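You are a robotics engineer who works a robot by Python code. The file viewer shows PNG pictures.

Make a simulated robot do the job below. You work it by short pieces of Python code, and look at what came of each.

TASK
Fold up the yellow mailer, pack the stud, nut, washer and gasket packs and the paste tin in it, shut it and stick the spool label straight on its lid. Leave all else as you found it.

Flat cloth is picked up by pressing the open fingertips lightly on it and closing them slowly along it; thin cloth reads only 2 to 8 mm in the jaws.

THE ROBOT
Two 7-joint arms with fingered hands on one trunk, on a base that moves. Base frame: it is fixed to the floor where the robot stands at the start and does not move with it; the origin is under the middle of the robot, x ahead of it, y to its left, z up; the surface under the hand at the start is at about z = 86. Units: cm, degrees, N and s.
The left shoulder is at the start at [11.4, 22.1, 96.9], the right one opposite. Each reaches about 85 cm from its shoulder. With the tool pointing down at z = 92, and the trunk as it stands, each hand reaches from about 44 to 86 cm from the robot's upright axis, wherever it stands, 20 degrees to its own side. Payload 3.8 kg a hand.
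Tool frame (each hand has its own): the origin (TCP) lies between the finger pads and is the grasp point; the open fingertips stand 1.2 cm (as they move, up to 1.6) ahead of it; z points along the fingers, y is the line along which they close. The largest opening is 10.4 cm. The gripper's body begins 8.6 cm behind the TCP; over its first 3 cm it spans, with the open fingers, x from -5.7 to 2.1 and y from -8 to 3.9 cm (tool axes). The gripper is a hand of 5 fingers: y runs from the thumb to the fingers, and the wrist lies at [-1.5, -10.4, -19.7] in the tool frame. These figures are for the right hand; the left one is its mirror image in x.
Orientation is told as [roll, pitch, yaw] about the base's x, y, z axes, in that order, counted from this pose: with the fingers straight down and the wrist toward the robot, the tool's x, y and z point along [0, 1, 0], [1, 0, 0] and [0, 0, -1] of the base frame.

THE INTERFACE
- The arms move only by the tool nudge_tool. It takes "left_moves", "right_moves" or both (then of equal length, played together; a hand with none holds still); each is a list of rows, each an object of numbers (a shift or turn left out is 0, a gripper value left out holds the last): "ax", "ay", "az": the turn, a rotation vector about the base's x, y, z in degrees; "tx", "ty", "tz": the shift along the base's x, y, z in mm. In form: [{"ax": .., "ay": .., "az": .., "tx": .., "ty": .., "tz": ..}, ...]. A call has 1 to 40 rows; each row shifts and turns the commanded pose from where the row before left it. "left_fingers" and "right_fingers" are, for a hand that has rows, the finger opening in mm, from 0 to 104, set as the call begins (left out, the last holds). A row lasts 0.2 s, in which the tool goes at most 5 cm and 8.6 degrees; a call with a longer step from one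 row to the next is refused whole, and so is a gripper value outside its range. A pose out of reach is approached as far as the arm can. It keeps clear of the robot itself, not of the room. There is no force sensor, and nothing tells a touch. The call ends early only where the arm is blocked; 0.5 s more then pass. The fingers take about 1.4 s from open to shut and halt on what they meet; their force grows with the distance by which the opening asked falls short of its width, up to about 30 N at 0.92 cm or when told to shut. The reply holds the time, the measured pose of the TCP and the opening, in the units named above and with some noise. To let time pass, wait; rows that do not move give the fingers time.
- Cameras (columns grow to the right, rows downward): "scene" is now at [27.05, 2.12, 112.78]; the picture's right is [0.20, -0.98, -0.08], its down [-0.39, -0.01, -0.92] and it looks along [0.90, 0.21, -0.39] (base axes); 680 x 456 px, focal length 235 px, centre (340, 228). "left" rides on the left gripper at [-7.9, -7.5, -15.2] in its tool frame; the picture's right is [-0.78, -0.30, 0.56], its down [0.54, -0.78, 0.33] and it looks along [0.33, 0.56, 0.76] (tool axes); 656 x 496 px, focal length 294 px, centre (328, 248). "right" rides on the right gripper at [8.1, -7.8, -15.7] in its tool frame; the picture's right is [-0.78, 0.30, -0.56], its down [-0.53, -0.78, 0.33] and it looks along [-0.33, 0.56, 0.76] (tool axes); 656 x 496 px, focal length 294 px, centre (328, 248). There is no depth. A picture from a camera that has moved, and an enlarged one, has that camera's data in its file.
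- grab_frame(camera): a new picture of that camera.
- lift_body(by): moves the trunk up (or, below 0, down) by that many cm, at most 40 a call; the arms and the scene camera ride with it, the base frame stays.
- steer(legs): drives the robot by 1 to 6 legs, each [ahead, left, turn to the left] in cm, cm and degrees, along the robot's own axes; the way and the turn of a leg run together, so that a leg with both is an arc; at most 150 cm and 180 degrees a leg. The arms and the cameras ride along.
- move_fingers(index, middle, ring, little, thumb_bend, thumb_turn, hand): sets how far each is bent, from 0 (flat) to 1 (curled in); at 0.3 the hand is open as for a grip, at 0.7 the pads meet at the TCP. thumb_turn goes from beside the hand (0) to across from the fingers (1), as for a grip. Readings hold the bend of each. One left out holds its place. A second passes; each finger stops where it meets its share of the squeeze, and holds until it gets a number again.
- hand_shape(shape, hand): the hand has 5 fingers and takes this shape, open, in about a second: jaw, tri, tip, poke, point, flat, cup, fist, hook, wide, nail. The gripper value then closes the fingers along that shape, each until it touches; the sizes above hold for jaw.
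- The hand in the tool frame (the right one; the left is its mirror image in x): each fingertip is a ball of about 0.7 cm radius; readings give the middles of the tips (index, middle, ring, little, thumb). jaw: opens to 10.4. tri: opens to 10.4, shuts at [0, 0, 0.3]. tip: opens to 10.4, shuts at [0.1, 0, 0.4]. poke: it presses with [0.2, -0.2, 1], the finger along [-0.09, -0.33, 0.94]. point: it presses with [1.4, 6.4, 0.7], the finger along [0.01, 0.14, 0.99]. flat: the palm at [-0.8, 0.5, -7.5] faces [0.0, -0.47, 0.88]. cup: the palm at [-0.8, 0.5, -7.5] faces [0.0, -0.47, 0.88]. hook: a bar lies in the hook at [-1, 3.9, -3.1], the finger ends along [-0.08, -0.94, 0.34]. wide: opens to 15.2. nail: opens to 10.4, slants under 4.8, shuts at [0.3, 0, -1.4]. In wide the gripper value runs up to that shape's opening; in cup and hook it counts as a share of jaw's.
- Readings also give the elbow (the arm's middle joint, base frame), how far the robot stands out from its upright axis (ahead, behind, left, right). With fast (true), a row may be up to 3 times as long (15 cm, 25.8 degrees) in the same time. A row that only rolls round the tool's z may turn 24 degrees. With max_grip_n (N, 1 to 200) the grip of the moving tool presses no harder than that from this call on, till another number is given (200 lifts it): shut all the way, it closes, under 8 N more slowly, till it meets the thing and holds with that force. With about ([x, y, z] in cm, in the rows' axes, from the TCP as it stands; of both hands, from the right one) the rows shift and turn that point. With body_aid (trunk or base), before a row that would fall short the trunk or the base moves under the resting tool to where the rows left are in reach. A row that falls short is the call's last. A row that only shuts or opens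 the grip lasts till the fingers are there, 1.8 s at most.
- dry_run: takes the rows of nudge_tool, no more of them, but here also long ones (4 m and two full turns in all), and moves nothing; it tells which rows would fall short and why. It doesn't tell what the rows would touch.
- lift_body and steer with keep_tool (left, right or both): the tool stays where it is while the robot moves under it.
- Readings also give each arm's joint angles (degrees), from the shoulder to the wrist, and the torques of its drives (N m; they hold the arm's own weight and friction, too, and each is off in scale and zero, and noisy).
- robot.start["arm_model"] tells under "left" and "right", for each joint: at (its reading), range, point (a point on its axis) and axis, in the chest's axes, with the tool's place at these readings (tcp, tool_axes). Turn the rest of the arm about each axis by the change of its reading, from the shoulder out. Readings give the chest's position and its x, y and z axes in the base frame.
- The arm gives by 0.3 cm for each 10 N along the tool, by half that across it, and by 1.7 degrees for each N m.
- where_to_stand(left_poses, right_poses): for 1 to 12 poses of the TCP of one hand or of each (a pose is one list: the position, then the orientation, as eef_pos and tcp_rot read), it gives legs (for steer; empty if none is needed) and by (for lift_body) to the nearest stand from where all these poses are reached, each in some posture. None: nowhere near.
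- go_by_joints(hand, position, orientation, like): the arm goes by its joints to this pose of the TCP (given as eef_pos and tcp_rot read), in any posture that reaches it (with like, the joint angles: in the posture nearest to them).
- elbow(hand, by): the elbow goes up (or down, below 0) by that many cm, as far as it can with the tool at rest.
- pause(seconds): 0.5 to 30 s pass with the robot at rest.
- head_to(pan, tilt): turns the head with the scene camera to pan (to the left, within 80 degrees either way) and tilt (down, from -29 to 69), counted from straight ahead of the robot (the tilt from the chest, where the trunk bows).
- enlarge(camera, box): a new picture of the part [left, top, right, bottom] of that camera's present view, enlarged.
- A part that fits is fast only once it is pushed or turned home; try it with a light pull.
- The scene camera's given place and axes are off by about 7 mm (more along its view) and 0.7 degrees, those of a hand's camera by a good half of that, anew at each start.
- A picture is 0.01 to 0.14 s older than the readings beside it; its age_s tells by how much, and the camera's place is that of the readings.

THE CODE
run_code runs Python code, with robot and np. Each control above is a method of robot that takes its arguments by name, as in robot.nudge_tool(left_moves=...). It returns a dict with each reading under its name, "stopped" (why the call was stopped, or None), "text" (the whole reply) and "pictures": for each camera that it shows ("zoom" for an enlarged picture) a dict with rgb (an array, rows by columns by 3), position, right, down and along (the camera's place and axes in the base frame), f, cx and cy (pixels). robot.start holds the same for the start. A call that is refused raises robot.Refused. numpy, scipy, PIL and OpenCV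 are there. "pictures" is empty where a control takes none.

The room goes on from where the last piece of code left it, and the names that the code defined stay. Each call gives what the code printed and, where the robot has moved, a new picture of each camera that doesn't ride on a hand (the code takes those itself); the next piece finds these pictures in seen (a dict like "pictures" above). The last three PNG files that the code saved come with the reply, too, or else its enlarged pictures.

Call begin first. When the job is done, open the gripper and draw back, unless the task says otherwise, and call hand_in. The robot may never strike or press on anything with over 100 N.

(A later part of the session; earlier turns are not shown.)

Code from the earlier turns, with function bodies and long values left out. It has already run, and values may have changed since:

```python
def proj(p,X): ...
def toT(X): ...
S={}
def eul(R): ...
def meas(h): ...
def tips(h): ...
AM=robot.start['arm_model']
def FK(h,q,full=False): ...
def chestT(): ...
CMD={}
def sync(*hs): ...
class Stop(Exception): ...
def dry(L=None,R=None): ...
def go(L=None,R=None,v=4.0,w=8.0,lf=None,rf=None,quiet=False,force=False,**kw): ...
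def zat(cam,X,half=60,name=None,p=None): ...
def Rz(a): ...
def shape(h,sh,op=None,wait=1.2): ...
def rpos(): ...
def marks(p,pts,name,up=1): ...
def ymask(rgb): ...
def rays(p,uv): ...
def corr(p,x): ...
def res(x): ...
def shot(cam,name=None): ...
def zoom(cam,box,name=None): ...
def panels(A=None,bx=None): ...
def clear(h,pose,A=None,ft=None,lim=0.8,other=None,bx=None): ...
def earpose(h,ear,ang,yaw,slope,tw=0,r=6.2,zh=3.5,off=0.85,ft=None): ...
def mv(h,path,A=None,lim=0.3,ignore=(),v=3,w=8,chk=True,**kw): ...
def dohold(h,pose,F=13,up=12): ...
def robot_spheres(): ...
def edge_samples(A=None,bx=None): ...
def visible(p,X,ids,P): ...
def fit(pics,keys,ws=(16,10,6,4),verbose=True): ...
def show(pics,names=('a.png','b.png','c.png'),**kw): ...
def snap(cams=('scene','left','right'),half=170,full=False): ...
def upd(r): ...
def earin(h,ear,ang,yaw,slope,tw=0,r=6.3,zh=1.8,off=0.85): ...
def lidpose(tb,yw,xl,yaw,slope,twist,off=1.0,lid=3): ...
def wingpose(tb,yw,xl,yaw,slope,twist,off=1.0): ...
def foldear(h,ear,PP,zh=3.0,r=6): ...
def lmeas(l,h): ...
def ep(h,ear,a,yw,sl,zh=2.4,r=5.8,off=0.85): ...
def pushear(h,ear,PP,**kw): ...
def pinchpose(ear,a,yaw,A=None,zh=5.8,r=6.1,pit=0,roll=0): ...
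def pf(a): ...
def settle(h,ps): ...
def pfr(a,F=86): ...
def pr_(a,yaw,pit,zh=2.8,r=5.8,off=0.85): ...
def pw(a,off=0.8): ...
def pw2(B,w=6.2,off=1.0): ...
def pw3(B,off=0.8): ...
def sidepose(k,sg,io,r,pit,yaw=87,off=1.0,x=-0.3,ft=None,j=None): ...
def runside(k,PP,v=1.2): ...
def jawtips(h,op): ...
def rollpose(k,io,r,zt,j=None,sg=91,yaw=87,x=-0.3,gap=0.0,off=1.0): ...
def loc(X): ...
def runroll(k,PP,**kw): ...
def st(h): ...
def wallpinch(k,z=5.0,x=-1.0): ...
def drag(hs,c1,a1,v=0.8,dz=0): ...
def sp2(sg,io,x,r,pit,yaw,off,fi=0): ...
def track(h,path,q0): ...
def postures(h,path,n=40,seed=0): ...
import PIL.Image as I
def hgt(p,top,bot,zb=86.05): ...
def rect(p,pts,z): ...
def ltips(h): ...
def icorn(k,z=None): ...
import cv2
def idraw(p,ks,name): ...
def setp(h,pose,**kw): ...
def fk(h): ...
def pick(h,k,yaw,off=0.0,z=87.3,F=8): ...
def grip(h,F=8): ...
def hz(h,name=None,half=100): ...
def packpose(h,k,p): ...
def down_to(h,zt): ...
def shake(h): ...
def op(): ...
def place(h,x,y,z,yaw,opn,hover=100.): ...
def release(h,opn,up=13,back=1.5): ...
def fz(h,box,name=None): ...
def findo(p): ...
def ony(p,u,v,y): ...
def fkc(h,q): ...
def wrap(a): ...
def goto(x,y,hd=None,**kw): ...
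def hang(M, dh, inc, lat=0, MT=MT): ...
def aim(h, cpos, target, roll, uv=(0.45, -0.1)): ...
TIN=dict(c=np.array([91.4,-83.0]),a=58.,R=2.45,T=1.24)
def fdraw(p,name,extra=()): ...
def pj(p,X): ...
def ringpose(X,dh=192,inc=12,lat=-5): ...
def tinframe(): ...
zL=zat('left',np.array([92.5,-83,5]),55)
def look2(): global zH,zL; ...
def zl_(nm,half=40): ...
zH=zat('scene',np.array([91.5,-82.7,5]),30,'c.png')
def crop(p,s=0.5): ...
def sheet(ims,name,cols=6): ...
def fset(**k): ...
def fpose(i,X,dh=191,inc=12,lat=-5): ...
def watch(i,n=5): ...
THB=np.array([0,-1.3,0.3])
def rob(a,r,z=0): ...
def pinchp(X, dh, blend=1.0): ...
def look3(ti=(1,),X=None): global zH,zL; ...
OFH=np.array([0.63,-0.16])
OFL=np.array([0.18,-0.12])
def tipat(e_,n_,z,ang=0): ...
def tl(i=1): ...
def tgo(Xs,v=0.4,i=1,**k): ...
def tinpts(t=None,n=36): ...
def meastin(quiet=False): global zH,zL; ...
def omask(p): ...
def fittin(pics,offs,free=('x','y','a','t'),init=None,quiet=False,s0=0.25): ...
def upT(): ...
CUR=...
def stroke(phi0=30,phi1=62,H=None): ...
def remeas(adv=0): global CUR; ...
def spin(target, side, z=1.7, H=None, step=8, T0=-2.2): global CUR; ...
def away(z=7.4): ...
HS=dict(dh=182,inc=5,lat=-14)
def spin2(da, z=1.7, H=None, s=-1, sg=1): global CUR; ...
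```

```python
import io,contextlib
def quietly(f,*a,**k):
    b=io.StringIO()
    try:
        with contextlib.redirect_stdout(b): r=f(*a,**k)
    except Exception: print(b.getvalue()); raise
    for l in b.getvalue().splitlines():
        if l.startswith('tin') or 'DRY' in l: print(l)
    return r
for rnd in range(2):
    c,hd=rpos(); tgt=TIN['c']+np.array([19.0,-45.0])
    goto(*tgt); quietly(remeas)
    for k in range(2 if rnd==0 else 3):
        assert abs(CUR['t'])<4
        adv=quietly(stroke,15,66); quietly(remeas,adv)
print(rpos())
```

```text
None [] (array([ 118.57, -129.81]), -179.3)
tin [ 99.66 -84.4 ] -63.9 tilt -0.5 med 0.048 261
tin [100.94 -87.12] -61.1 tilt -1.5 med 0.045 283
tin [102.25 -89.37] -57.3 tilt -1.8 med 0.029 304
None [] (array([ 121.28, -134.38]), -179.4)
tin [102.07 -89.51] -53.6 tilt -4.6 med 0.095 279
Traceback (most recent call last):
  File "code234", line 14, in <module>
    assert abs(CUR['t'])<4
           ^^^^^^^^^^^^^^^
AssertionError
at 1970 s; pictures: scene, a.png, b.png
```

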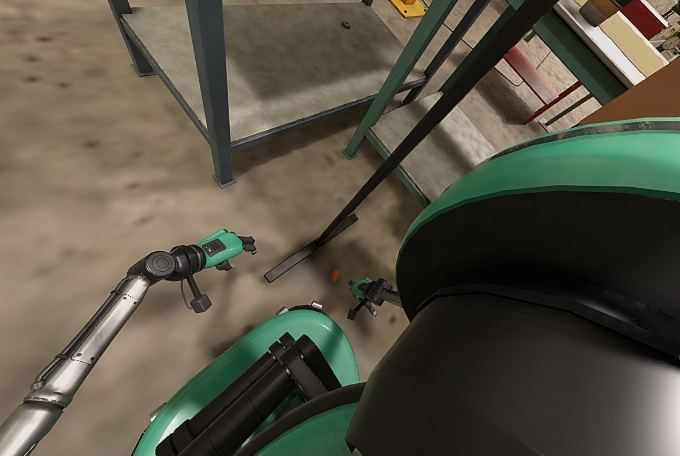

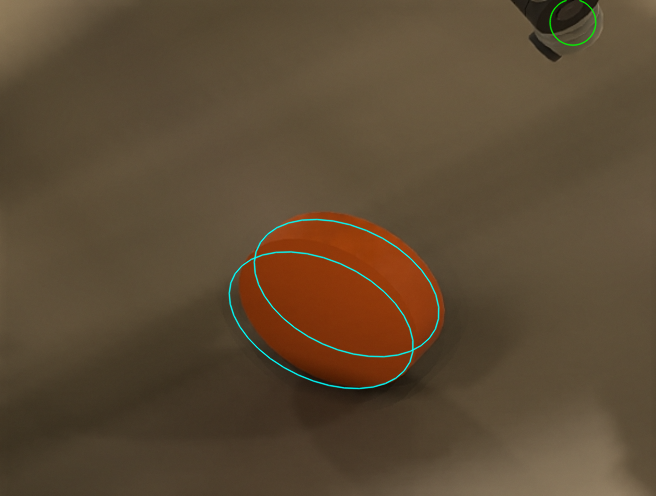

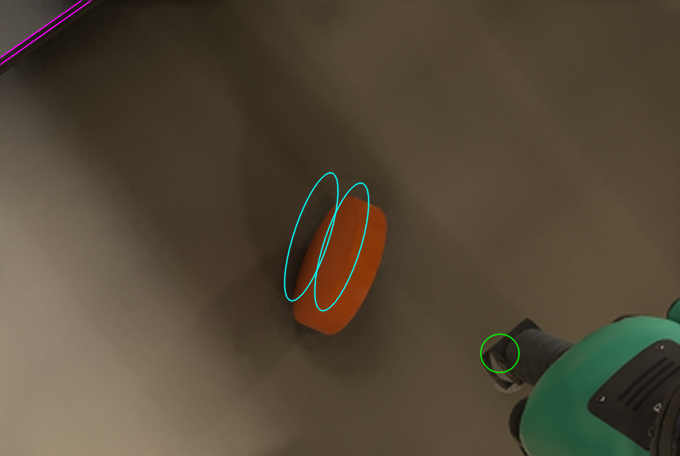

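```python
def omask(p):
    im=cv2.GaussianBlur(p['rgb'],(5,5),0).astype(float)+1; r,g,b=im[...,0],im[...,1],im[...,2]
    m=((r>55)&(g/r<0.58)&(b/r<0.3)).astype(np.uint8)
    m=cv2.morphologyEx(m,cv2.MORPH_OPEN,np.ones((7,7),np.uint8))
    cs,_=cv2.findContours(m,cv2.RETR_EXTERNAL,cv2.CHAIN_APPROX_NONE); cs=[c for c in cs if cv2.contourArea(c)>600]
    if not cs: return np.zeros((0,2))
    P=np.vstack([c[:,0,:] for c in cs]).astype(np.float32); H=cv2.convexHull(P)
    keep=np.array([cv2.pointPolygonTest(H,(float(u),float(v)),True)<1.6 for u,v in P])
    return P[keep].astype(float)
def meastin(quiet=False):
    global zL,zH
    X=np.r_[TIN['c'],4]; zL=zat('left',X,50); zH=zat('scene',X,30)
    tH=fittin([zH],[OFH],free=('x','y','a'),init=dict(CUR,t=-1.0),s0=0.8,quiet=True)
    tL=fittin([zL],[OFL],free=('x','y'),init=dict(tH),s0=0.8,quiet=True)
    tT=fittin([zL],[OFL],free=('x','y','t'),init=dict(tL),quiet=True)
    print('tin L',np.round(tL['c'],2),'H',np.round(tH['c'],2),'a',round(tH['a'],1),'tilt?',round(tT['t'],1))
    return dict(tL,c=0.7*tL['c']+0.3*tH['c'],tt=tT['t'])
quietly(remeas)
for k in range(2):
    adv=quietly(stroke,15,66); quietly(remeas,adv)
    assert abs(CUR['tt'])<8
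```

```text
tin L [102.05 -89.38] H [102.39 -89.52] a -57.4 tilt? -1.9
tin L [103.93 -92.11] H [104.28 -92.26] a -52.5 tilt? -1.7
tin L [105.67 -94.26] H [106.02 -94.37] a -48.2 tilt? -1.8
at 2002 s; pictures: scene, a.png, b.png
```

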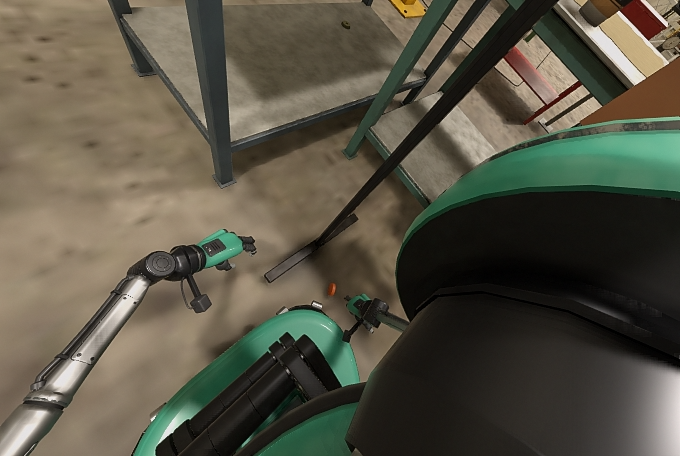

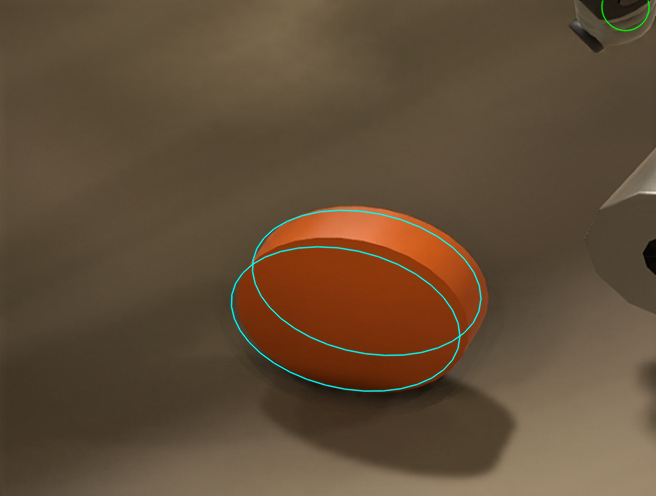

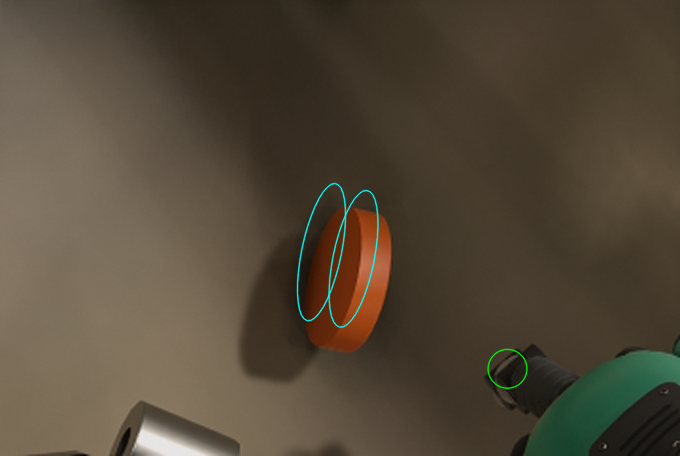

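```python
tgo([np.r_[TIN['c']+[5,-1],14]],v=1.5,**HS)
goto(124,-150)
shape('right','tri',op=40,wait=2.5); print(S['right_fingertips'])
sync('right'); c,hd=rpos(); cp,CA=chestT(); SH=cp+CA@np.array([3.96,-22.12,0])
def sdry(**k):
    b=io.StringIO()
    with contextlib.redirect_stdout(b): t=dry(**k)
    return t['text'].split('\n')[0]
for H in (165,180,195):
  for a,r in ((27,24),(26,28),(23,31),(20,33),(15,34.5),(10,33.5),(6,32),(22,33),(17,35.5),(8,34.5)):
    X=rob(a,r); h=np.linalg.norm((X-SH)[:2]); zmin=SH[2]-np.sqrt((62.2+22.03)**2-h*h)
    dh=42-H+hd
    p1,R1,_=pinchp(X+[0,0,zmin+4],dh); p2,R2,dd=pinchp(X+[0,0,zmin],dh)
    t=sdry(R=[(rob(a+3,r+5,0)-rob(a,r,0)+p1+[0,0,3],R1),(p1,R1),(p2,R2)])
    print(H,(a,r),round(h,1),round(zmin,2),t[:130])
```

```text
tip e,n,z [ 4.13 -3.01 13.96] q4 88.1 0.1
None [] (array([ 124.33, -150.31]), -179.6)
[[0.87, 2.7, 0.4], [-0.93, 2.65, 0.39], [-2.55, -0.68, -5.48], [-3.63, -0.88, -6.05], [0.02, -2.77, 0.34]]
165 (27, 24) 11.9 3.87 every row is in reach
165 (26, 28) 12.2 3.91 every row is in reach
165 (23, 31) 11.6 3.83 every row is in reach
165 (20, 33) 11.7 3.84 every row is in reach
165 (15, 34.5) 12.2 3.91 every row is in reach
165 (10, 33.5) 12.3 3.93 right hand would fall short: row 3 (row 3: the arm would meet the robot's body; short by 4.0 cm and 0.0 degrees; no clear posture 
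165 (6, 32) 13.4 4.09 right hand would fall short: row 2, 3 (row 2: the arm would meet the robot's body; short by 1.9 cm and 0.0 degrees; no clear postu
165 (22, 33) 12.6 3.98 every row is in reach
165 (17, 35.5) 13.3 4.08 every row is in reach
165 (8, 34.5) 14.1 4.22 right hand would fall short: row 3 (row 3: the arm would meet the robot's body; short by 2.4 cm and 0.0 degrees; no clear posture 
180 (27, 24) 11.9 3.87 every row is in reach
180 (26, 28) 12.2 3.91 every row is in reach
180 (23, 31) 11.6 3.83 every row is in reach
180 (20, 33) 11.7 3.84 every row is in reach
180 (15, 34.5) 12.2 3.91 every row is in reach
180 (10, 33.5) 12.3 3.93 right hand would fall short: row 3 (row 3: the arm would meet the robot's body; short by 4.1 cm and 0.0 degrees; no clear posture 
180 (6, 32) 13.4 4.09 right hand would fall short: row 2, 3 (row 2: the arm would meet the robot's body; short by 2.0 cm and 0.0 degrees; no clear postu
180 (22, 33) 12.6 3.98 every row is in reach
180 (17, 35.5) 13.3 4.08 every row is in reach
180 (8, 34.5) 14.1 4.22 right hand would fall short: row 3 (row 3: the arm would meet the robot's body; short by 3.5 cm and 0.0 degrees; no clear posture 
195 (27, 24) 11.9 3.87 right hand would fall short: row 2, 3 (row 2: the arm would meet the robot's body; short by 1.3 cm and 0.0 degrees; no clear postu
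195 (26, 28) 12.2 3.91 every row is in reach
195 (23, 31) 11.6 3.83 every row is in reach
195 (20, 33) 11.7 3.84 every row is in reach
195 (15, 34.5) 12.2 3.91 every row is in reach
195 (10, 33.5) 12.3 3.93 right hand would fall short: row 2, 3 (row 2: the arm would meet the robot's body; short by 0.6 cm and 0.0 degrees; no clear postu
195 (6, 32) 13.4 4.09 right hand would fall short: row 2, 3 (row 2: the arm would meet the robot's body; short by 2.4 cm and 0.0 degrees; no clear postu
195 (22, 33) 12.6 3.98 every row is in reach
195 (17, 35.5) 13.3 4.08 every row is in reach
195 (8, 34.5) 14.1 4.22 right hand would fall short: row 3 (row 3: the arm would meet the robot's body; short by 3.8 cm and 0.0 degrees; no clear posture
at 2011 s; pictures: scene
```

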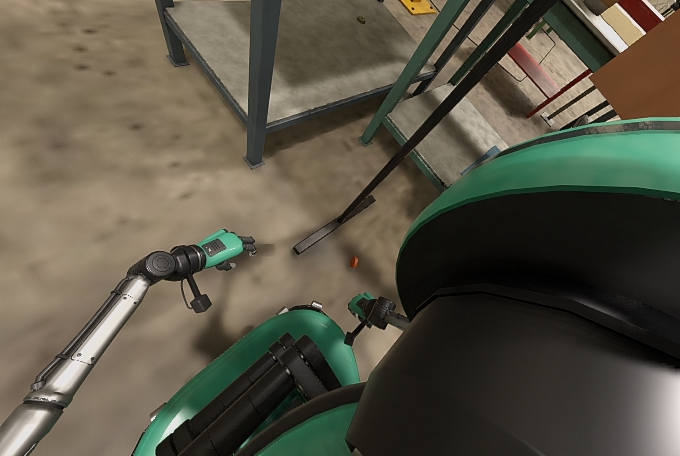

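```python
A_,R_=23.3,31.2
X=rob(A_,R_); h=np.linalg.norm((X-SH)[:2]); zmin=SH[2]-np.sqrt((62.2+22.03)**2-h*h); dh=47
Xo=rob(A_+3,R_+4)
path=[pinchp(Xo+[0,0,14],d)[:2] for d in (170,130,90,dh)]+[pinchp(X+[0,0,9],dh)[:2]]
go(R=path,v=2,w=7); print(toT(np.array(S['right_elbow'])))
for z in (6,4.6,zmin,zmin-0.25):
    try: go(R=pinchp(X+[0,0,z],dh)[:2],v=0.5); upd(robot.pause(seconds=0.5))
    except Exception as e: print('stop',z); break
    p,R=meas('right'); print(round(z,2),'thumb(1.3)',np.round(p+R@THB-X,2),tips('right')[[0,1,4],2])
q=shot('left'); I.fromarray(q['rgb']).save('a.png')
zat('left',X+[0,0,9],90,'b.png'); q=shot('right'); I.fromarray(q['rgb']).save('c.png')
```

```text
right p [ 101.48 -118.25    8.72] eul [ 5. 24. 49.] err [-0.19 -0.   -0.03] [ 0.   0.1 -0.2] open 4.13 q [  6.   7.   1.  58.  -9. -40. 143.]
[ 118.41 -124.81   59.91]
right p [ 101.65 -118.37    5.88] eul [ 5. 24. 49.] err [-0.02 -0.12  0.13] [ 0.2  0.3 -0.2] open 4.13 q [ 14.   6.   1.  43. -12. -32. 145.]
6 thumb(1.3) [-0.03 -0.13  6.13] [4.5  4.38 6.69]
right p [ 101.54 -118.39    4.4 ] eul [ 5. 24. 49.] err [-0.13 -0.14  0.05] [-0.1 -0.1 -0. ] open 4.13 q [ 20.   6.   1.  31. -14. -27. 147.]
4.6 thumb(1.3) [-0.1  -0.14  4.67] [3.03 2.93 5.22]
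right p [ 101.51 -118.27    3.65] eul [ 5. 24. 49.] err [-0.16 -0.02  0.02] [-0.1  0.  -0.2] open 4.13 q [ 26.   6.   1.  20. -18. -22. 150.]
3.88 thumb(1.3) [-0.14 -0.02  3.9 ] [2.27 2.17 4.45]
right p [ 101.59 -118.35    3.47] eul [ 4. 24. 49.] err [-0.09 -0.1   0.09] [ 0.1 -0.2 -0.1] open 4.13 q [ 33.   6.   1.   6. -25. -16. 157.]
3.63 thumb(1.3) [-0.1  -0.13  3.71] [2.08 1.98 4.26]
at 2026 s; pictures: scene, a.png, b.png, c.png
```

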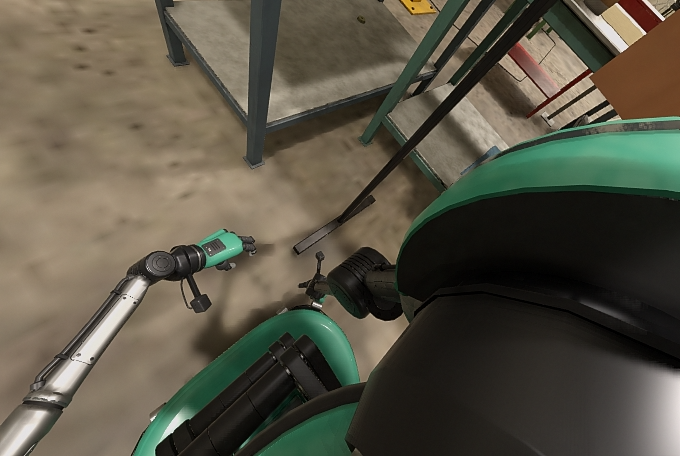

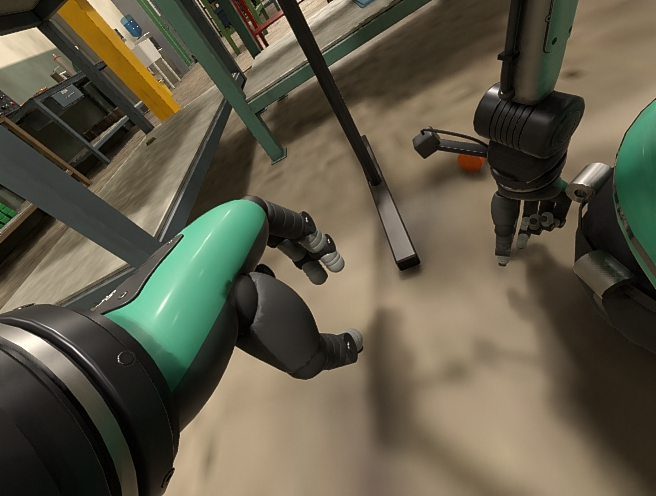

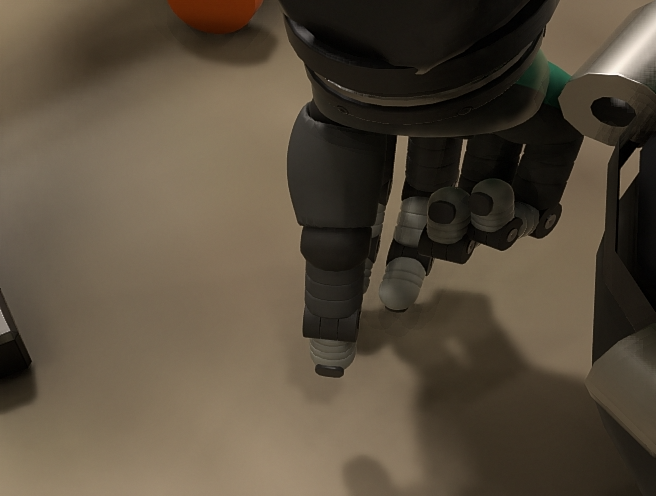

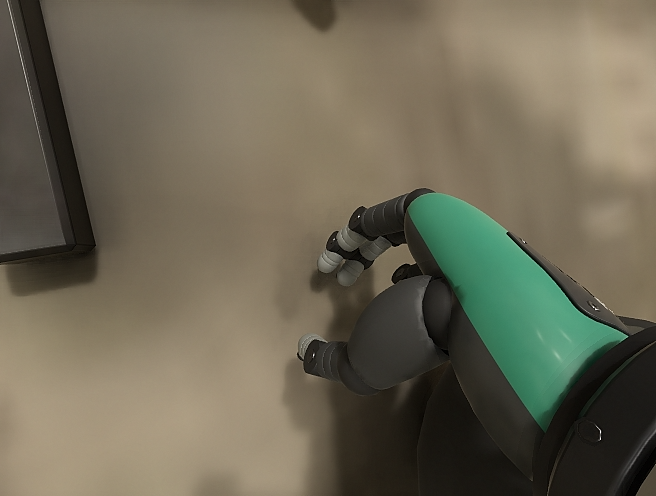

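```python
go(R=[pinchp(X+[0,0,6],dh)[:2],pinchp(X+[0,0,10],dh)[:2]],v=1); print(tips('right')[[0,1,4],2],toT(np.array(S['right_elbow'])))
goto(128.5,-134); goto(128.2,-128); 
c,hd=rpos(); C,e,nn=tinframe(); Xt=C+1.32*nn; print(Xt,Rz(-hd)@(Xt-np.r_[c,0]))
tgtB=Xt[:2]-(Rz(hd)@np.array([A_,-R_,0]))[:2]; goto(*tgtB)
c,hd=rpos(); print('thumb target in robot coords',Rz(-hd)@(Xt-np.r_[c,0]))
zR=zat('right',np.r_[TIN['c'],4],110); fdraw(zR,'a.png',tips('right')[[0,1,4]])
zL=zat('left',np.r_[TIN['c'],5],70); fdraw(zL,'b.png',tips('right')[[0,1,4]])
```

```text
right p [ 101.59 -118.56    9.92] eul [ 5. 24. 49.] err [-0.08 -0.32  0.17] [ 0.1 -0.2 -0.1] open 4.13 q [  3.   3.   6.  63. -12. -41. 139.]
[ 8.55  8.43 10.72] [ 119.85 -125.83   59.9 ]
None [] (array([ 128.31, -133.64]), -179.4)
None [] (array([ 128.7 , -127.94]), -179.5)
[104.79 -95.17   0.  ] [ 23.63 -32.98   0.  ]
None [] (array([ 128.03, -126.28]), -179.7)
thumb target in robot coords [ 23.08 -31.23   0.  ]
at 2032 s; pictures: scene, a.png, b.png
```

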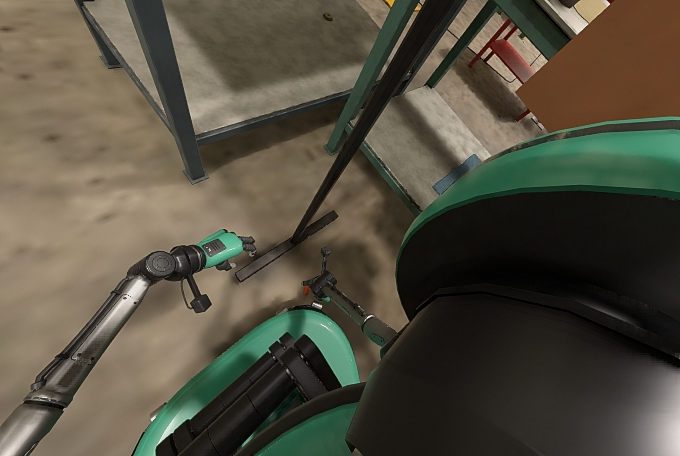

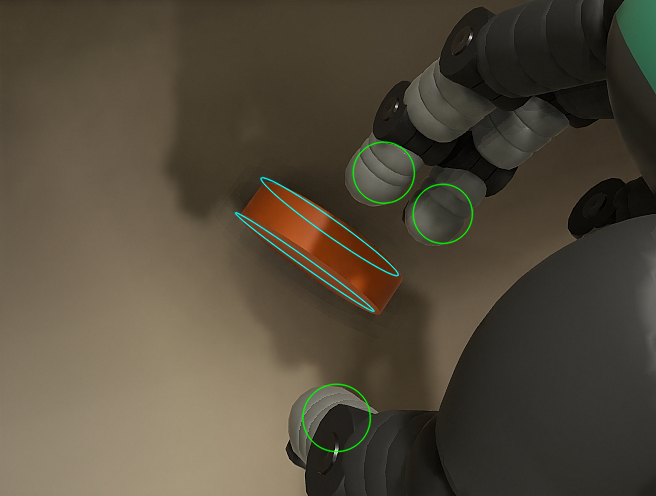

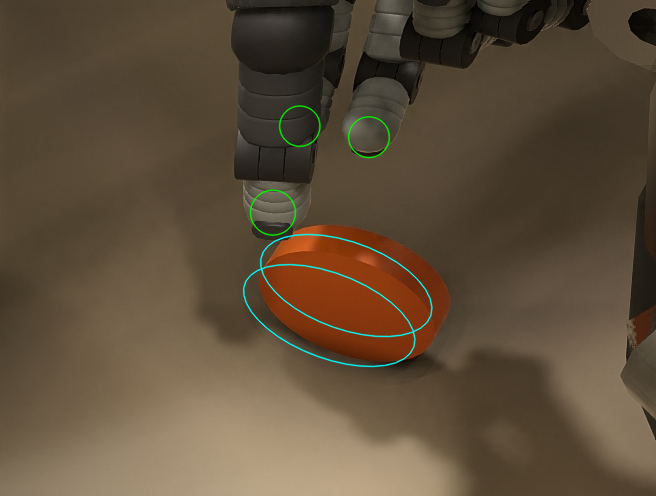

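```python
C,e,nn=tinframe(); TIN['c']=TIN['c']+0.3*e[:2]; C,e,nn=tinframe()
Xt=C+1.2*nn; dh=40
sync('right')
go(R=pinchp(Xt+[0,0,8.5],dh)[:2],v=0.8)
go(R=pinchp(Xt+[0,0,5.2],dh)[:2],v=0.6); upd(robot.pause(seconds=0.5))
for i in (0,1,4): print(tl(i))
cp,CA=chestT(); SH=cp+CA@np.array([3.96,-22.12,0]); h=np.linalg.norm((Xt-SH)[:2]); zmin=SH[2]-np.sqrt((62.25+22.03)**2-h*h); print(h,zmin)
go(R=pinchp(Xt+[0,0,zmin],dh)[:2],v=0.3); upd(robot.pause(seconds=0.5))
for i in (0,1,4): print(tl(i))
zR=zat('right',np.r_[TIN['c'],4],110); fdraw(zR,'a.png',tips('right')[[0,1,4]])
zL=zat('left',np.r_[TIN['c'],5],70); fdraw(zL,'b.png',tips('right')[[0,1,4]])
```

```text
right p [106.01 -94.52   8.5 ] eul [ 5. 25. 42.] err [-0.06 -0.06  0.27] [-0.2  0.1  0.1] open 4.13 q [  6.   2.   9.  57. -10. -39. 141.]
right p [105.94 -94.52   5.12] eul [ 5. 25. 42.] err [-0.13 -0.05  0.18] [0.  0.3 0.1] open 4.13 q [ 16.   3.  10.  37. -14. -30. 145.]
[-0.95 -2.3   3.71]
[ 0.84 -2.2   3.6 ]
[-0.07  2.69  5.96]
11.660090705136064 3.896984504869323
right p [106.05 -94.38   3.92] eul [ 4. 24. 42.] err [-0.01  0.09  0.29] [-0.1 -0.2  0.1] open 4.13 q [ 24.   4.  10.  22. -17. -23. 148.]
[-0.99 -2.46  2.51]
[ 0.81 -2.36  2.42]
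[-0.13  2.53  4.76]
at 2038 s; pictures: scene, a.png, b.png
```

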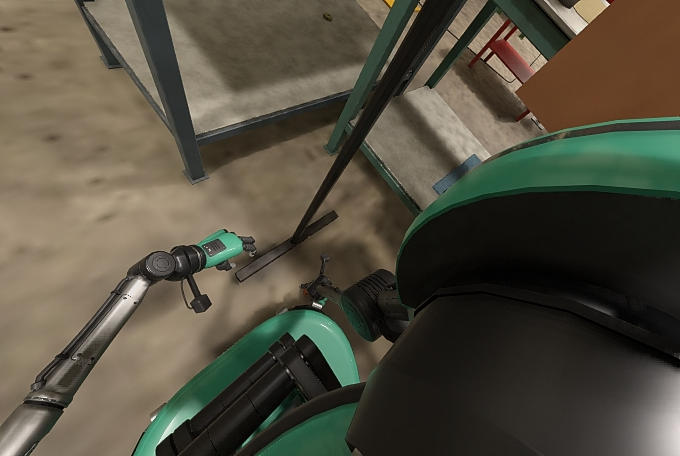

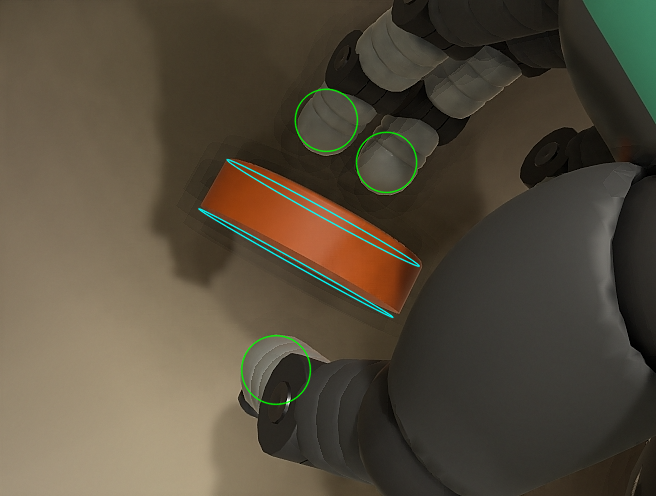

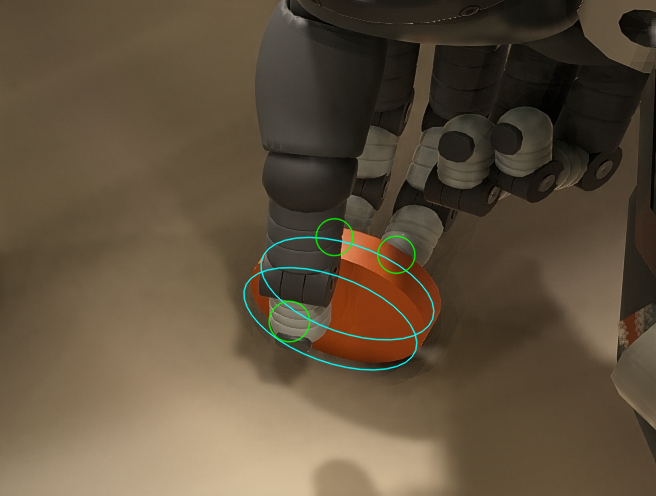

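```python
print(meas('right')[0],CMD['right'][0], Xt, THB)
for z in (4.4,4.1,3.9):
    print(z,pinchp(Xt+[0,0,z],dh)[0],pinchp(Xt+[0,0,z],dh)[2])
print([tl(i) for i in (0,1,4)])
```

```text
[106.01 -94.36   3.93] [106.07 -94.46   3.63] [105.08 -95.32   0.  ] [ 0.  -1.3  0.3]
4.4 [106.07 -94.46   4.14] 61.757772934033085
4.1 [106.07 -94.46   3.84] 62.0548637660037
3.9 [106.07 -94.46   3.64] 62.2529357712337
[array([-0.99, -2.46,  2.51]), array([ 0.81, -2.36,  2.42]), array([-0.13,  2.53,  4.76])]
at 2038 s; pictures: none, as the robot has not moved
```

```python
p_,R_,d_=pinchp(Xt+[0,0,3.6],dh)
try:
    setp('right',(p_,R_),v=0.3,force=True)
except Stop: pass
upd(robot.pause(seconds=0.7))
print(meas('right')[0],[tl(i) for i in (0,1,4)],S['right_joint angles'])
zat('left',np.r_[TIN['c'],3],50,'a.png')
zat('right',np.r_[TIN['c'],3],90,'b.png')
```

```text
right p [106.01 -94.26   3.52] eul [ 4. 25. 42.] err [-0.05  0.2   0.18] [-0.2 -0.1  0.2] open 4.13 q [ 28.   5.   9.  14. -20. -19. 151.]
[106.03 -94.29   3.51] [array([-1.03, -2.52,  2.09]), array([ 0.76, -2.42,  2.  ]), array([-0.18,  2.46,  4.35])] [28.4, 5.1, 8.9, 13.8, -20.2, -19.1, 151.3]
at 2039 s; pictures: scene, a.png, b.png
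```

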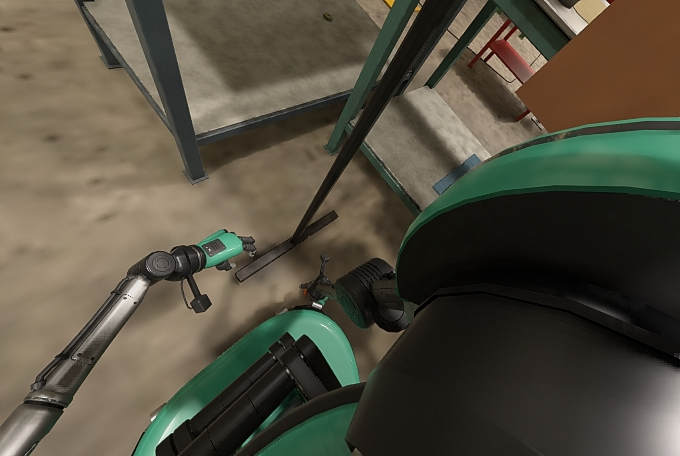

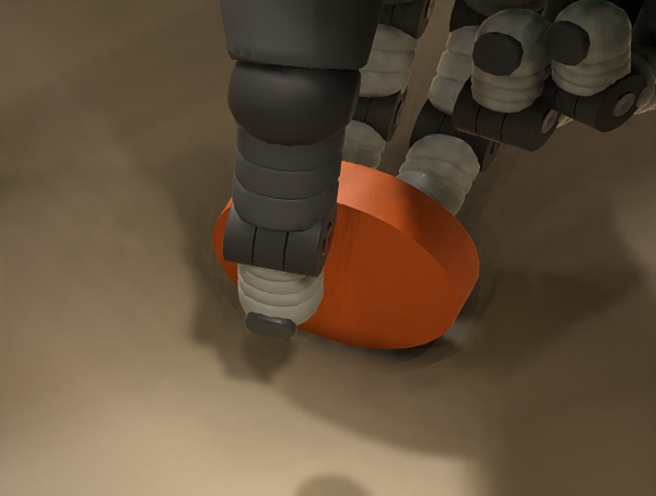

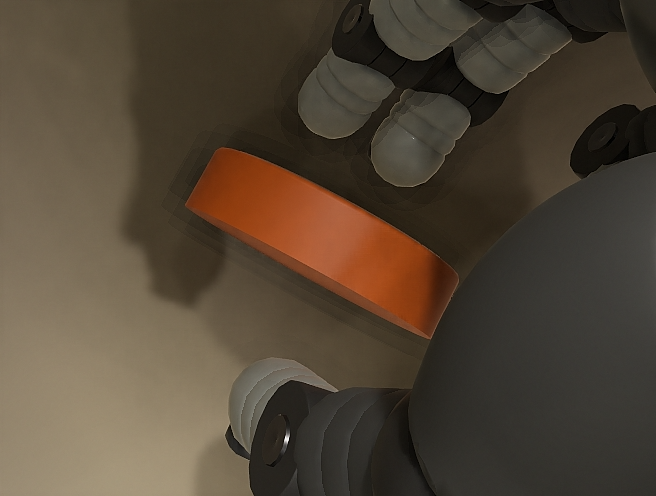

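```python
p_,R_,d_=pinchp(Xt+[0,0,3.4],dh)
try:
    setp('right',(p_,R_),v=0.3,force=True)
except Stop: pass
upd(robot.pause(seconds=0.5))
print(meas('right')[0],[tl(i) for i in (0,1,4)],S['right_joint angles'])
try:
    setp('right',(CMD['right'][0]+[0,0,0.005],CMD['right'][1]),force=True,max_grip_n=7,rf=0)
except Stop: pass
upd(robot.pause(seconds=1.2))
print(op(),[tl(i) for i in (0,1,4)],S['right_bend'])
zat('left',np.r_[TIN['c'],3],50,'a.png')
zat('right',np.r_[TIN['c'],3],90,'b.png')
```

```text
right p [106.04 -94.3    3.51] eul [ 4. 24. 42.] err [-0.03  0.17  0.37] [-0.1 -0.1 -0.1] open 4.13 q [ 28.   5.   9.  14. -20. -19. 151.]
[106.03 -94.29   3.51] [array([-1.03, -2.52,  2.09]), array([ 0.76, -2.42,  2.  ]), array([-0.18,  2.46,  4.35])] [28.4, 5.1, 8.9, 13.8, -20.2, -19.1, 151.3]
right p [106.03 -94.3    3.51] eul [ 4. 24. 42.] err [-0.04  0.17  0.37] [-0.1 -0.1 -0.1] open 1.04 q [ 28.   5.   9.  14. -20. -19. 151.]
(4.03, 0.9) [array([-1.02, -0.99,  2.85]), array([ 0.7 , -0.87,  2.64]), array([-0.15,  1.11,  3.76])] [0.67, 0.68, 1.0, 1.0, 0.66, 1.0]
at 2044 s; pictures: scene, a.png, b.png
```

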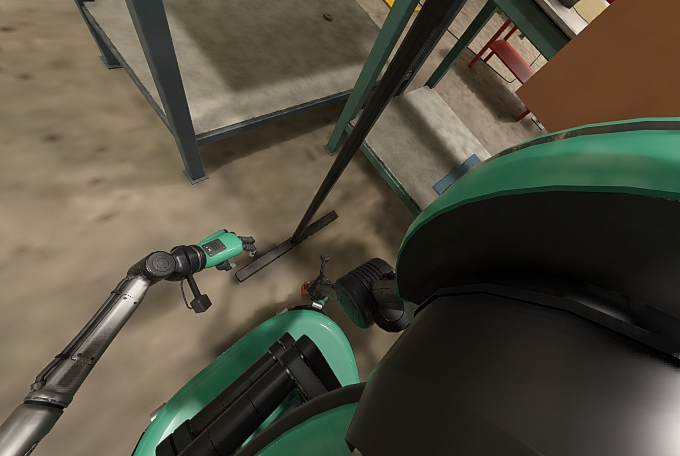

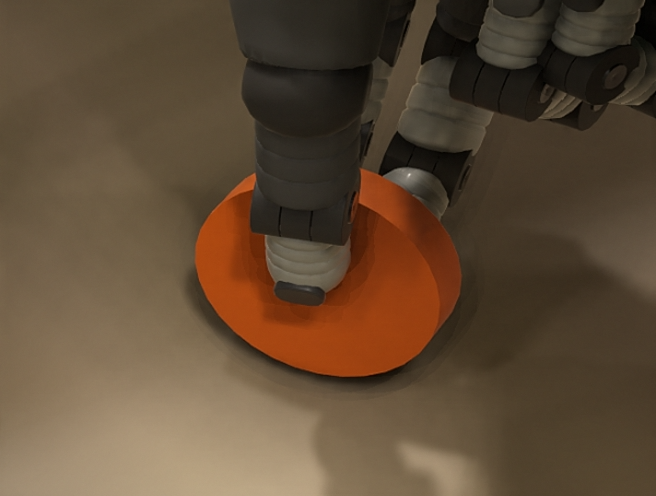

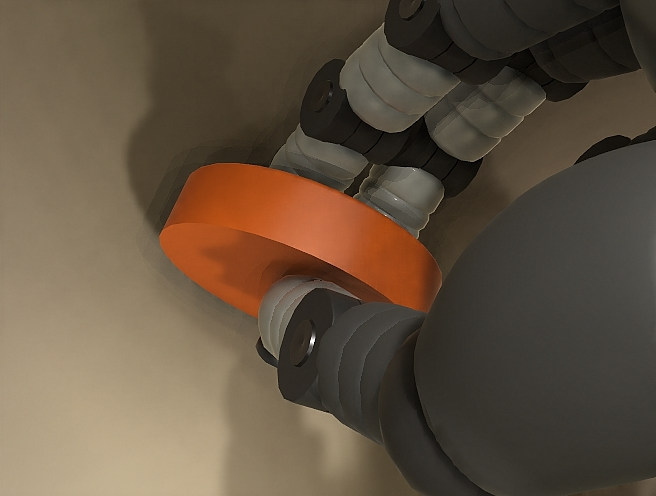

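```python
sync('right')
p_,R_=CMD['right']
try:
    setp('right',(p_+[0,0,1.0],R_),v=0.15,force=True,max_grip_n=10)
    setp('right',(p_+[0,0,3.0],R_),v=0.4,force=True)
except Stop: pass
upd(robot.pause(seconds=1.0))
print(op(),[tl(i) for i in (0,1,4)],S['right_bend'],S['right_elbow'])
zat('left',meas('right')[0],50,'a.png')
zat('right',meas('right')[0],90,'b.png')
```

```text
right p [106.14 -94.52   4.21] eul [ 4. 24. 42.] err [ 0.11 -0.22 -0.3 ] [0. 0. 0.] open 0.83 q [ 21.   2.  16.  28. -19. -25. 142.]
right p [105.96 -94.38   6.09] eul [ 4. 24. 42.] err [-0.07 -0.08 -0.42] [0. 0. 0.] open 0.85 q [ 13.  -0.  16.  45. -14. -33. 137.]
(4.03, 0.85) [array([-0.99, -0.74,  5.4 ]), array([ 0.71, -0.75,  5.2 ]), array([-0.14,  1.23,  6.32])] [0.68, 0.68, 1.0, 1.0, 0.66, 1.0] [192.28, -22.78, 58.57]
at 2048 s; pictures: scene, a.png, b.png
```

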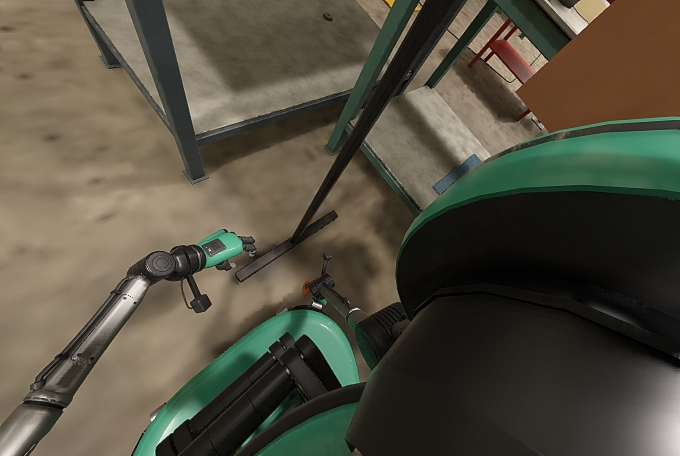

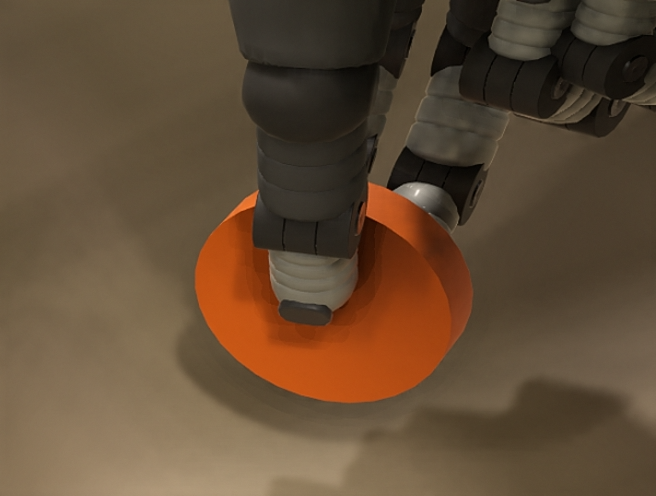

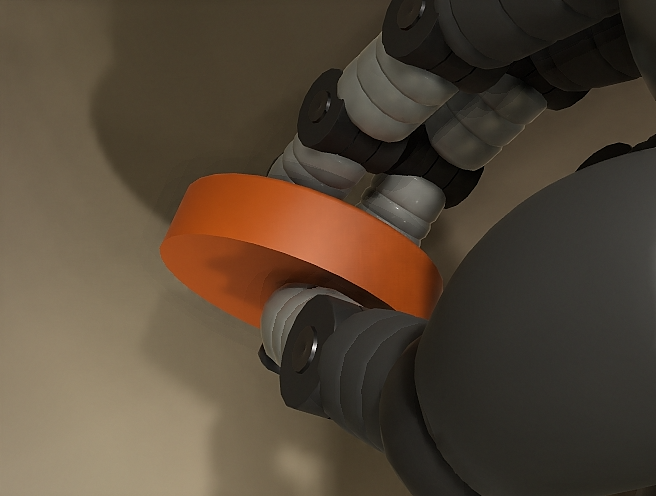

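```python
def tinpix(cam='right',box=None,name=None):
    p=shot(cam)
    if box is None:
        c=proj(p,meas('right')[0]); box=[int(c[0]-90),int(c[1]-68),int(c[0]+90),int(c[1]+68)]
    z=zoom(cam,box,name); im=z['rgb'].astype(int)
    m=(im[...,0]>1.75*im[...,1])&(im[...,0]>3*im[...,2])&(im[...,0]>60)
    ys,xs=np.nonzero(m)
    return (len(xs),round(xs.mean(),1),round(ys.mean(),1),xs.min(),xs.max(),ys.min(),ys.max()) if len(xs) else None, box
r0,TB=tinpix(); print(r0)
for i in range(3):
    upd(robot.pause(seconds=2)); print(tinpix(box=TB)[0],op())
```

```text
(21880, np.float64(281.0), np.float64(247.5), np.int64(160), np.int64(440), np.int64(173), np.int64(327))
(21958, np.float64(281.3), np.float64(247.2), np.int64(160), np.int64(440), np.int64(173), np.int64(327)) (4.03, 0.85)
(21965, np.float64(281.2), np.float64(247.2), np.int64(160), np.int64(440), np.int64(173), np.int64(327)) (4.03, 0.85)
(22015, np.float64(281.4), np.float64(247.0), np.int64(160), np.int64(440), np.int64(173), np.int64(327)) (4.03, 0.85)
at 2054 s; pictures: scene, 3052_zoom.png, 3055_zoom.png, 3058_zoom.png
```

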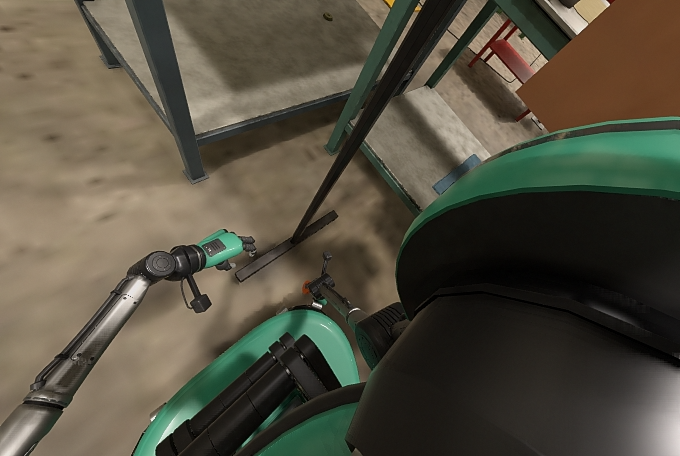

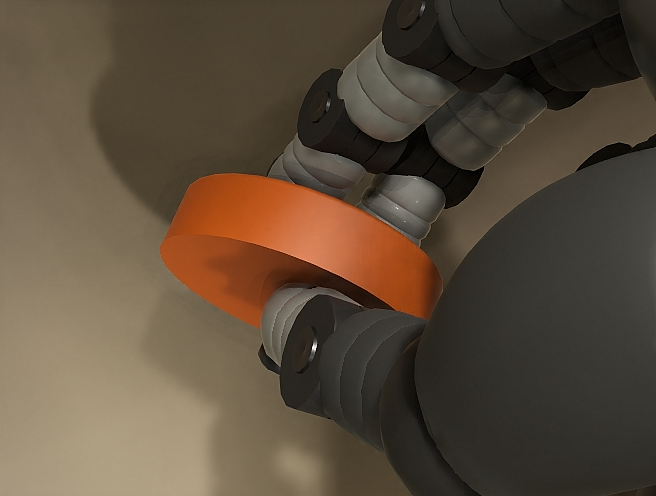

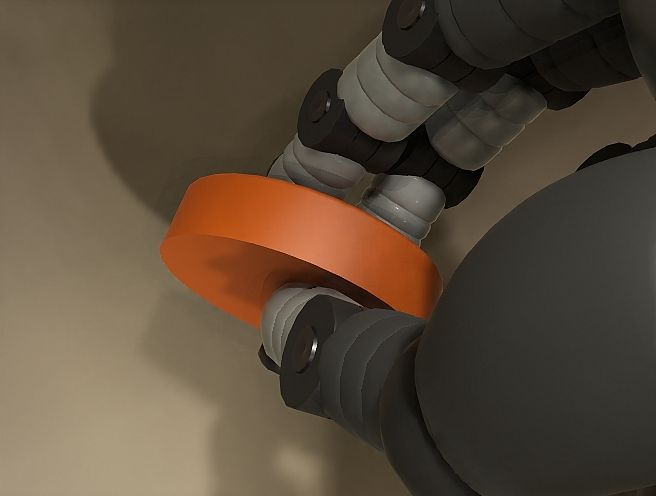

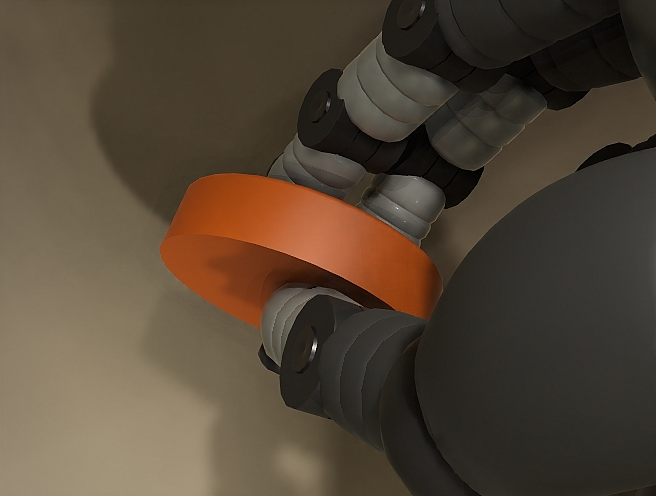

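```python
goto(128,-158,None)
print(tinpix(box=TB)[0],op(),rpos())
```

```text
None [] (array([ 128.17, -157.58]), -179.5)
(23327, np.float64(283.9), np.float64(246.8), np.int64(160), np.int64(440), np.int64(174), np.int64(327)) (4.03, 0.85) (array([ 128.17, -157.58]), -179.5)
at 2057 s; pictures: scene, 3062_zoom.png
```

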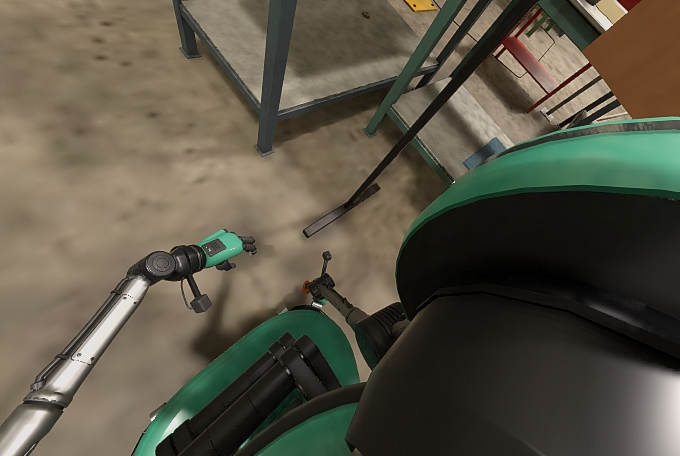

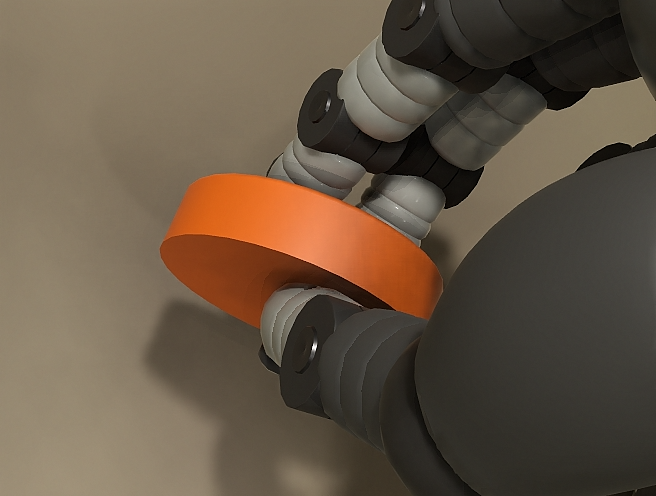

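```python
print(AM['right']['range'])
def inrob(p):
    c,hd=rpos(); d=Rz(-hd)@(np.asarray(p)-np.r_[c,0]); return np.round(d,1)
def qpose(h,q,ch=None):
    c,C=ch or chestT(); p,R,pts,ax=FK(h,q,True); return c+C@p,C@R,c+pts@C.T
c_,hd_=rpos()
CHup=(np.r_[c_+Rz(hd_)[:2,:2]@[7.4,0],115.0],Rz(hd_))
for h in ('left','right'):
    for q in ([90,60,-60,120,64,-92,52],[90,60,-60,120,-64,92,-52]):
        p,R,pts=qpose(h,q,CHup); print(h,q,inrob(p),np.round(eul(Rz(-hd_)@R)),inrob(pts[3]))
print(inrob(chestT()[0]))
for h in ('left','right'):
    p,R=meas(h); print(h,inrob(p),np.round(eul(Rz(-hd_)@R)))
```

```text
[[-66.0, 170.0], [-23.0, 147.0], [-147.0, 147.0], [2.0, 144.0], [-164.0, 164.0], [-115.0, 115.0], [-172.0, 172.0]]
left [90, 60, -60, 120, 64, -92, 52] [ 57.3  20.6 113.7] [  3. -10.  -0.] [ 28.2  46.1 116.5]
left [90, 60, -60, 120, -64, 92, -52] [ 43.8   8.2 113.2] [-24.  57.  44.] [ 28.2  46.1 116.5]
right [90, 60, -60, 120, 64, -92, 52] [ 57.3 -20.6 113.7] [ -3. -10.   0.] [ 28.2 -46.1 116.5]
right [90, 60, -60, 120, -64, 92, -52] [ 43.8  -8.3 113.2] [ 24.  57. -44.] [ 28.2 -46.1 116.5]
[11.9  0.2 89.4]
left [ 40.4 -15.1  28.4] [-10. -14. -84.]
right [ 21.7 -31.7   6.2] [   4.   24. -139.]
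at 2057 s; pictures: none, as the robot has not moved
```

```python
def qpath(h,q1,n=8,q0=None):
    q0=np.array(S[h+'_joint angles'] if q0 is None else q0,float); q1=np.array(q1,float)
    return [qpose(h,q0+(q1-q0)*k/n)[:2] for k in range(1,n+1)]
sync('left','right')
P=qpath('right',[55,20,-15,75,15,-55,105])
print([inrob(p).tolist() for p,R in P])
print(sdry(R=P))
PL=qpath('left',[65,25,-60,85,70,-65,-10])
print([inrob(p).tolist() for p,R in PL])
print(sdry(L=PL))
```

```text
[[32.1, -32.7, 8.6], [41.7, -33.0, 12.1], [50.5, -32.8, 16.7], [58.4, -32.0, 22.1], [65.0, -30.7, 28.2], [70.5, -29.1, 34.7], [74.8, -27.1, 41.3], [77.9, -24.9, 47.9]]
every row is in reach
[[41.9, -13.7, 29.9], [43.2, -12.0, 31.4], [44.5, -10.3, 32.9], [45.7, -8.5, 34.5], [46.9, -6.7, 36.2], [48.0, -4.9, 37.9], [49.0, -3.1, 39.7], [49.9, -1.2, 41.5]]
every row is in reach
at 2057 s; pictures: scene
```

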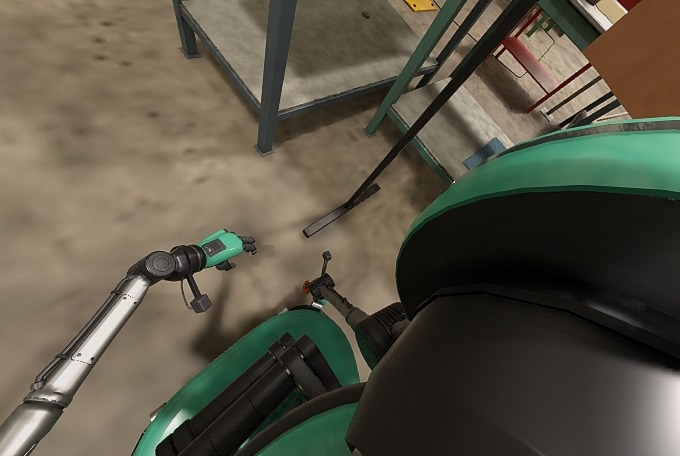

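```python
PL=qpath('left',[65,40,-60,95,70,-75,20])
print([inrob(p).tolist() for p,R in PL])
go(L=PL,v=4,w=8)
P=qpath('right',[50,30,-45,85,35,-65,95])
print([inrob(p).tolist() for p,R in P])
go(R=P,v=2.5,w=5)
print(tinpix(box=TB)[0],op())
```

```text
[[41.6, -12.2, 29.7], [42.7, -9.0, 31.1], [43.7, -5.8, 32.7], [44.6, -2.6, 34.5], [45.4, 0.6, 36.4], [46.1, 3.7, 38.4], [46.7, 6.8, 40.5], [47.2, 9.8, 42.7]]
left p [  81.17 -167.57   42.78] eul [-27.  34. 142.] err [0.15 0.24 0.13] [ 0.  -0.1 -0.1] open 4.03 q [ 60.  37. -53.  95.  66. -79.  19.]
[[32.3, -31.6, 8.7], [41.5, -30.2, 12.2], [49.0, -27.6, 16.4], [54.6, -24.2, 20.8], [58.1, -20.5, 25.1], [59.7, -16.7, 28.9], [59.4, -13.3, 32.1], [57.5, -10.6, 34.5]]
right p [  70.55 -147.46   34.66] eul [ 19.  36. 132.] err [-0.05 -0.12  0.18] [ 0.2 -0.2  0.1] open 0.82 q [ 41.  17. -26.  85.  23. -72.  82.]
(26515, np.float64(287.1), np.float64(246.8), np.int64(160), np.int64(441), np.int64(174), np.int64(330)) (4.03, 0.82)
at 2067 s; pictures: scene, 3072_zoom.png
```

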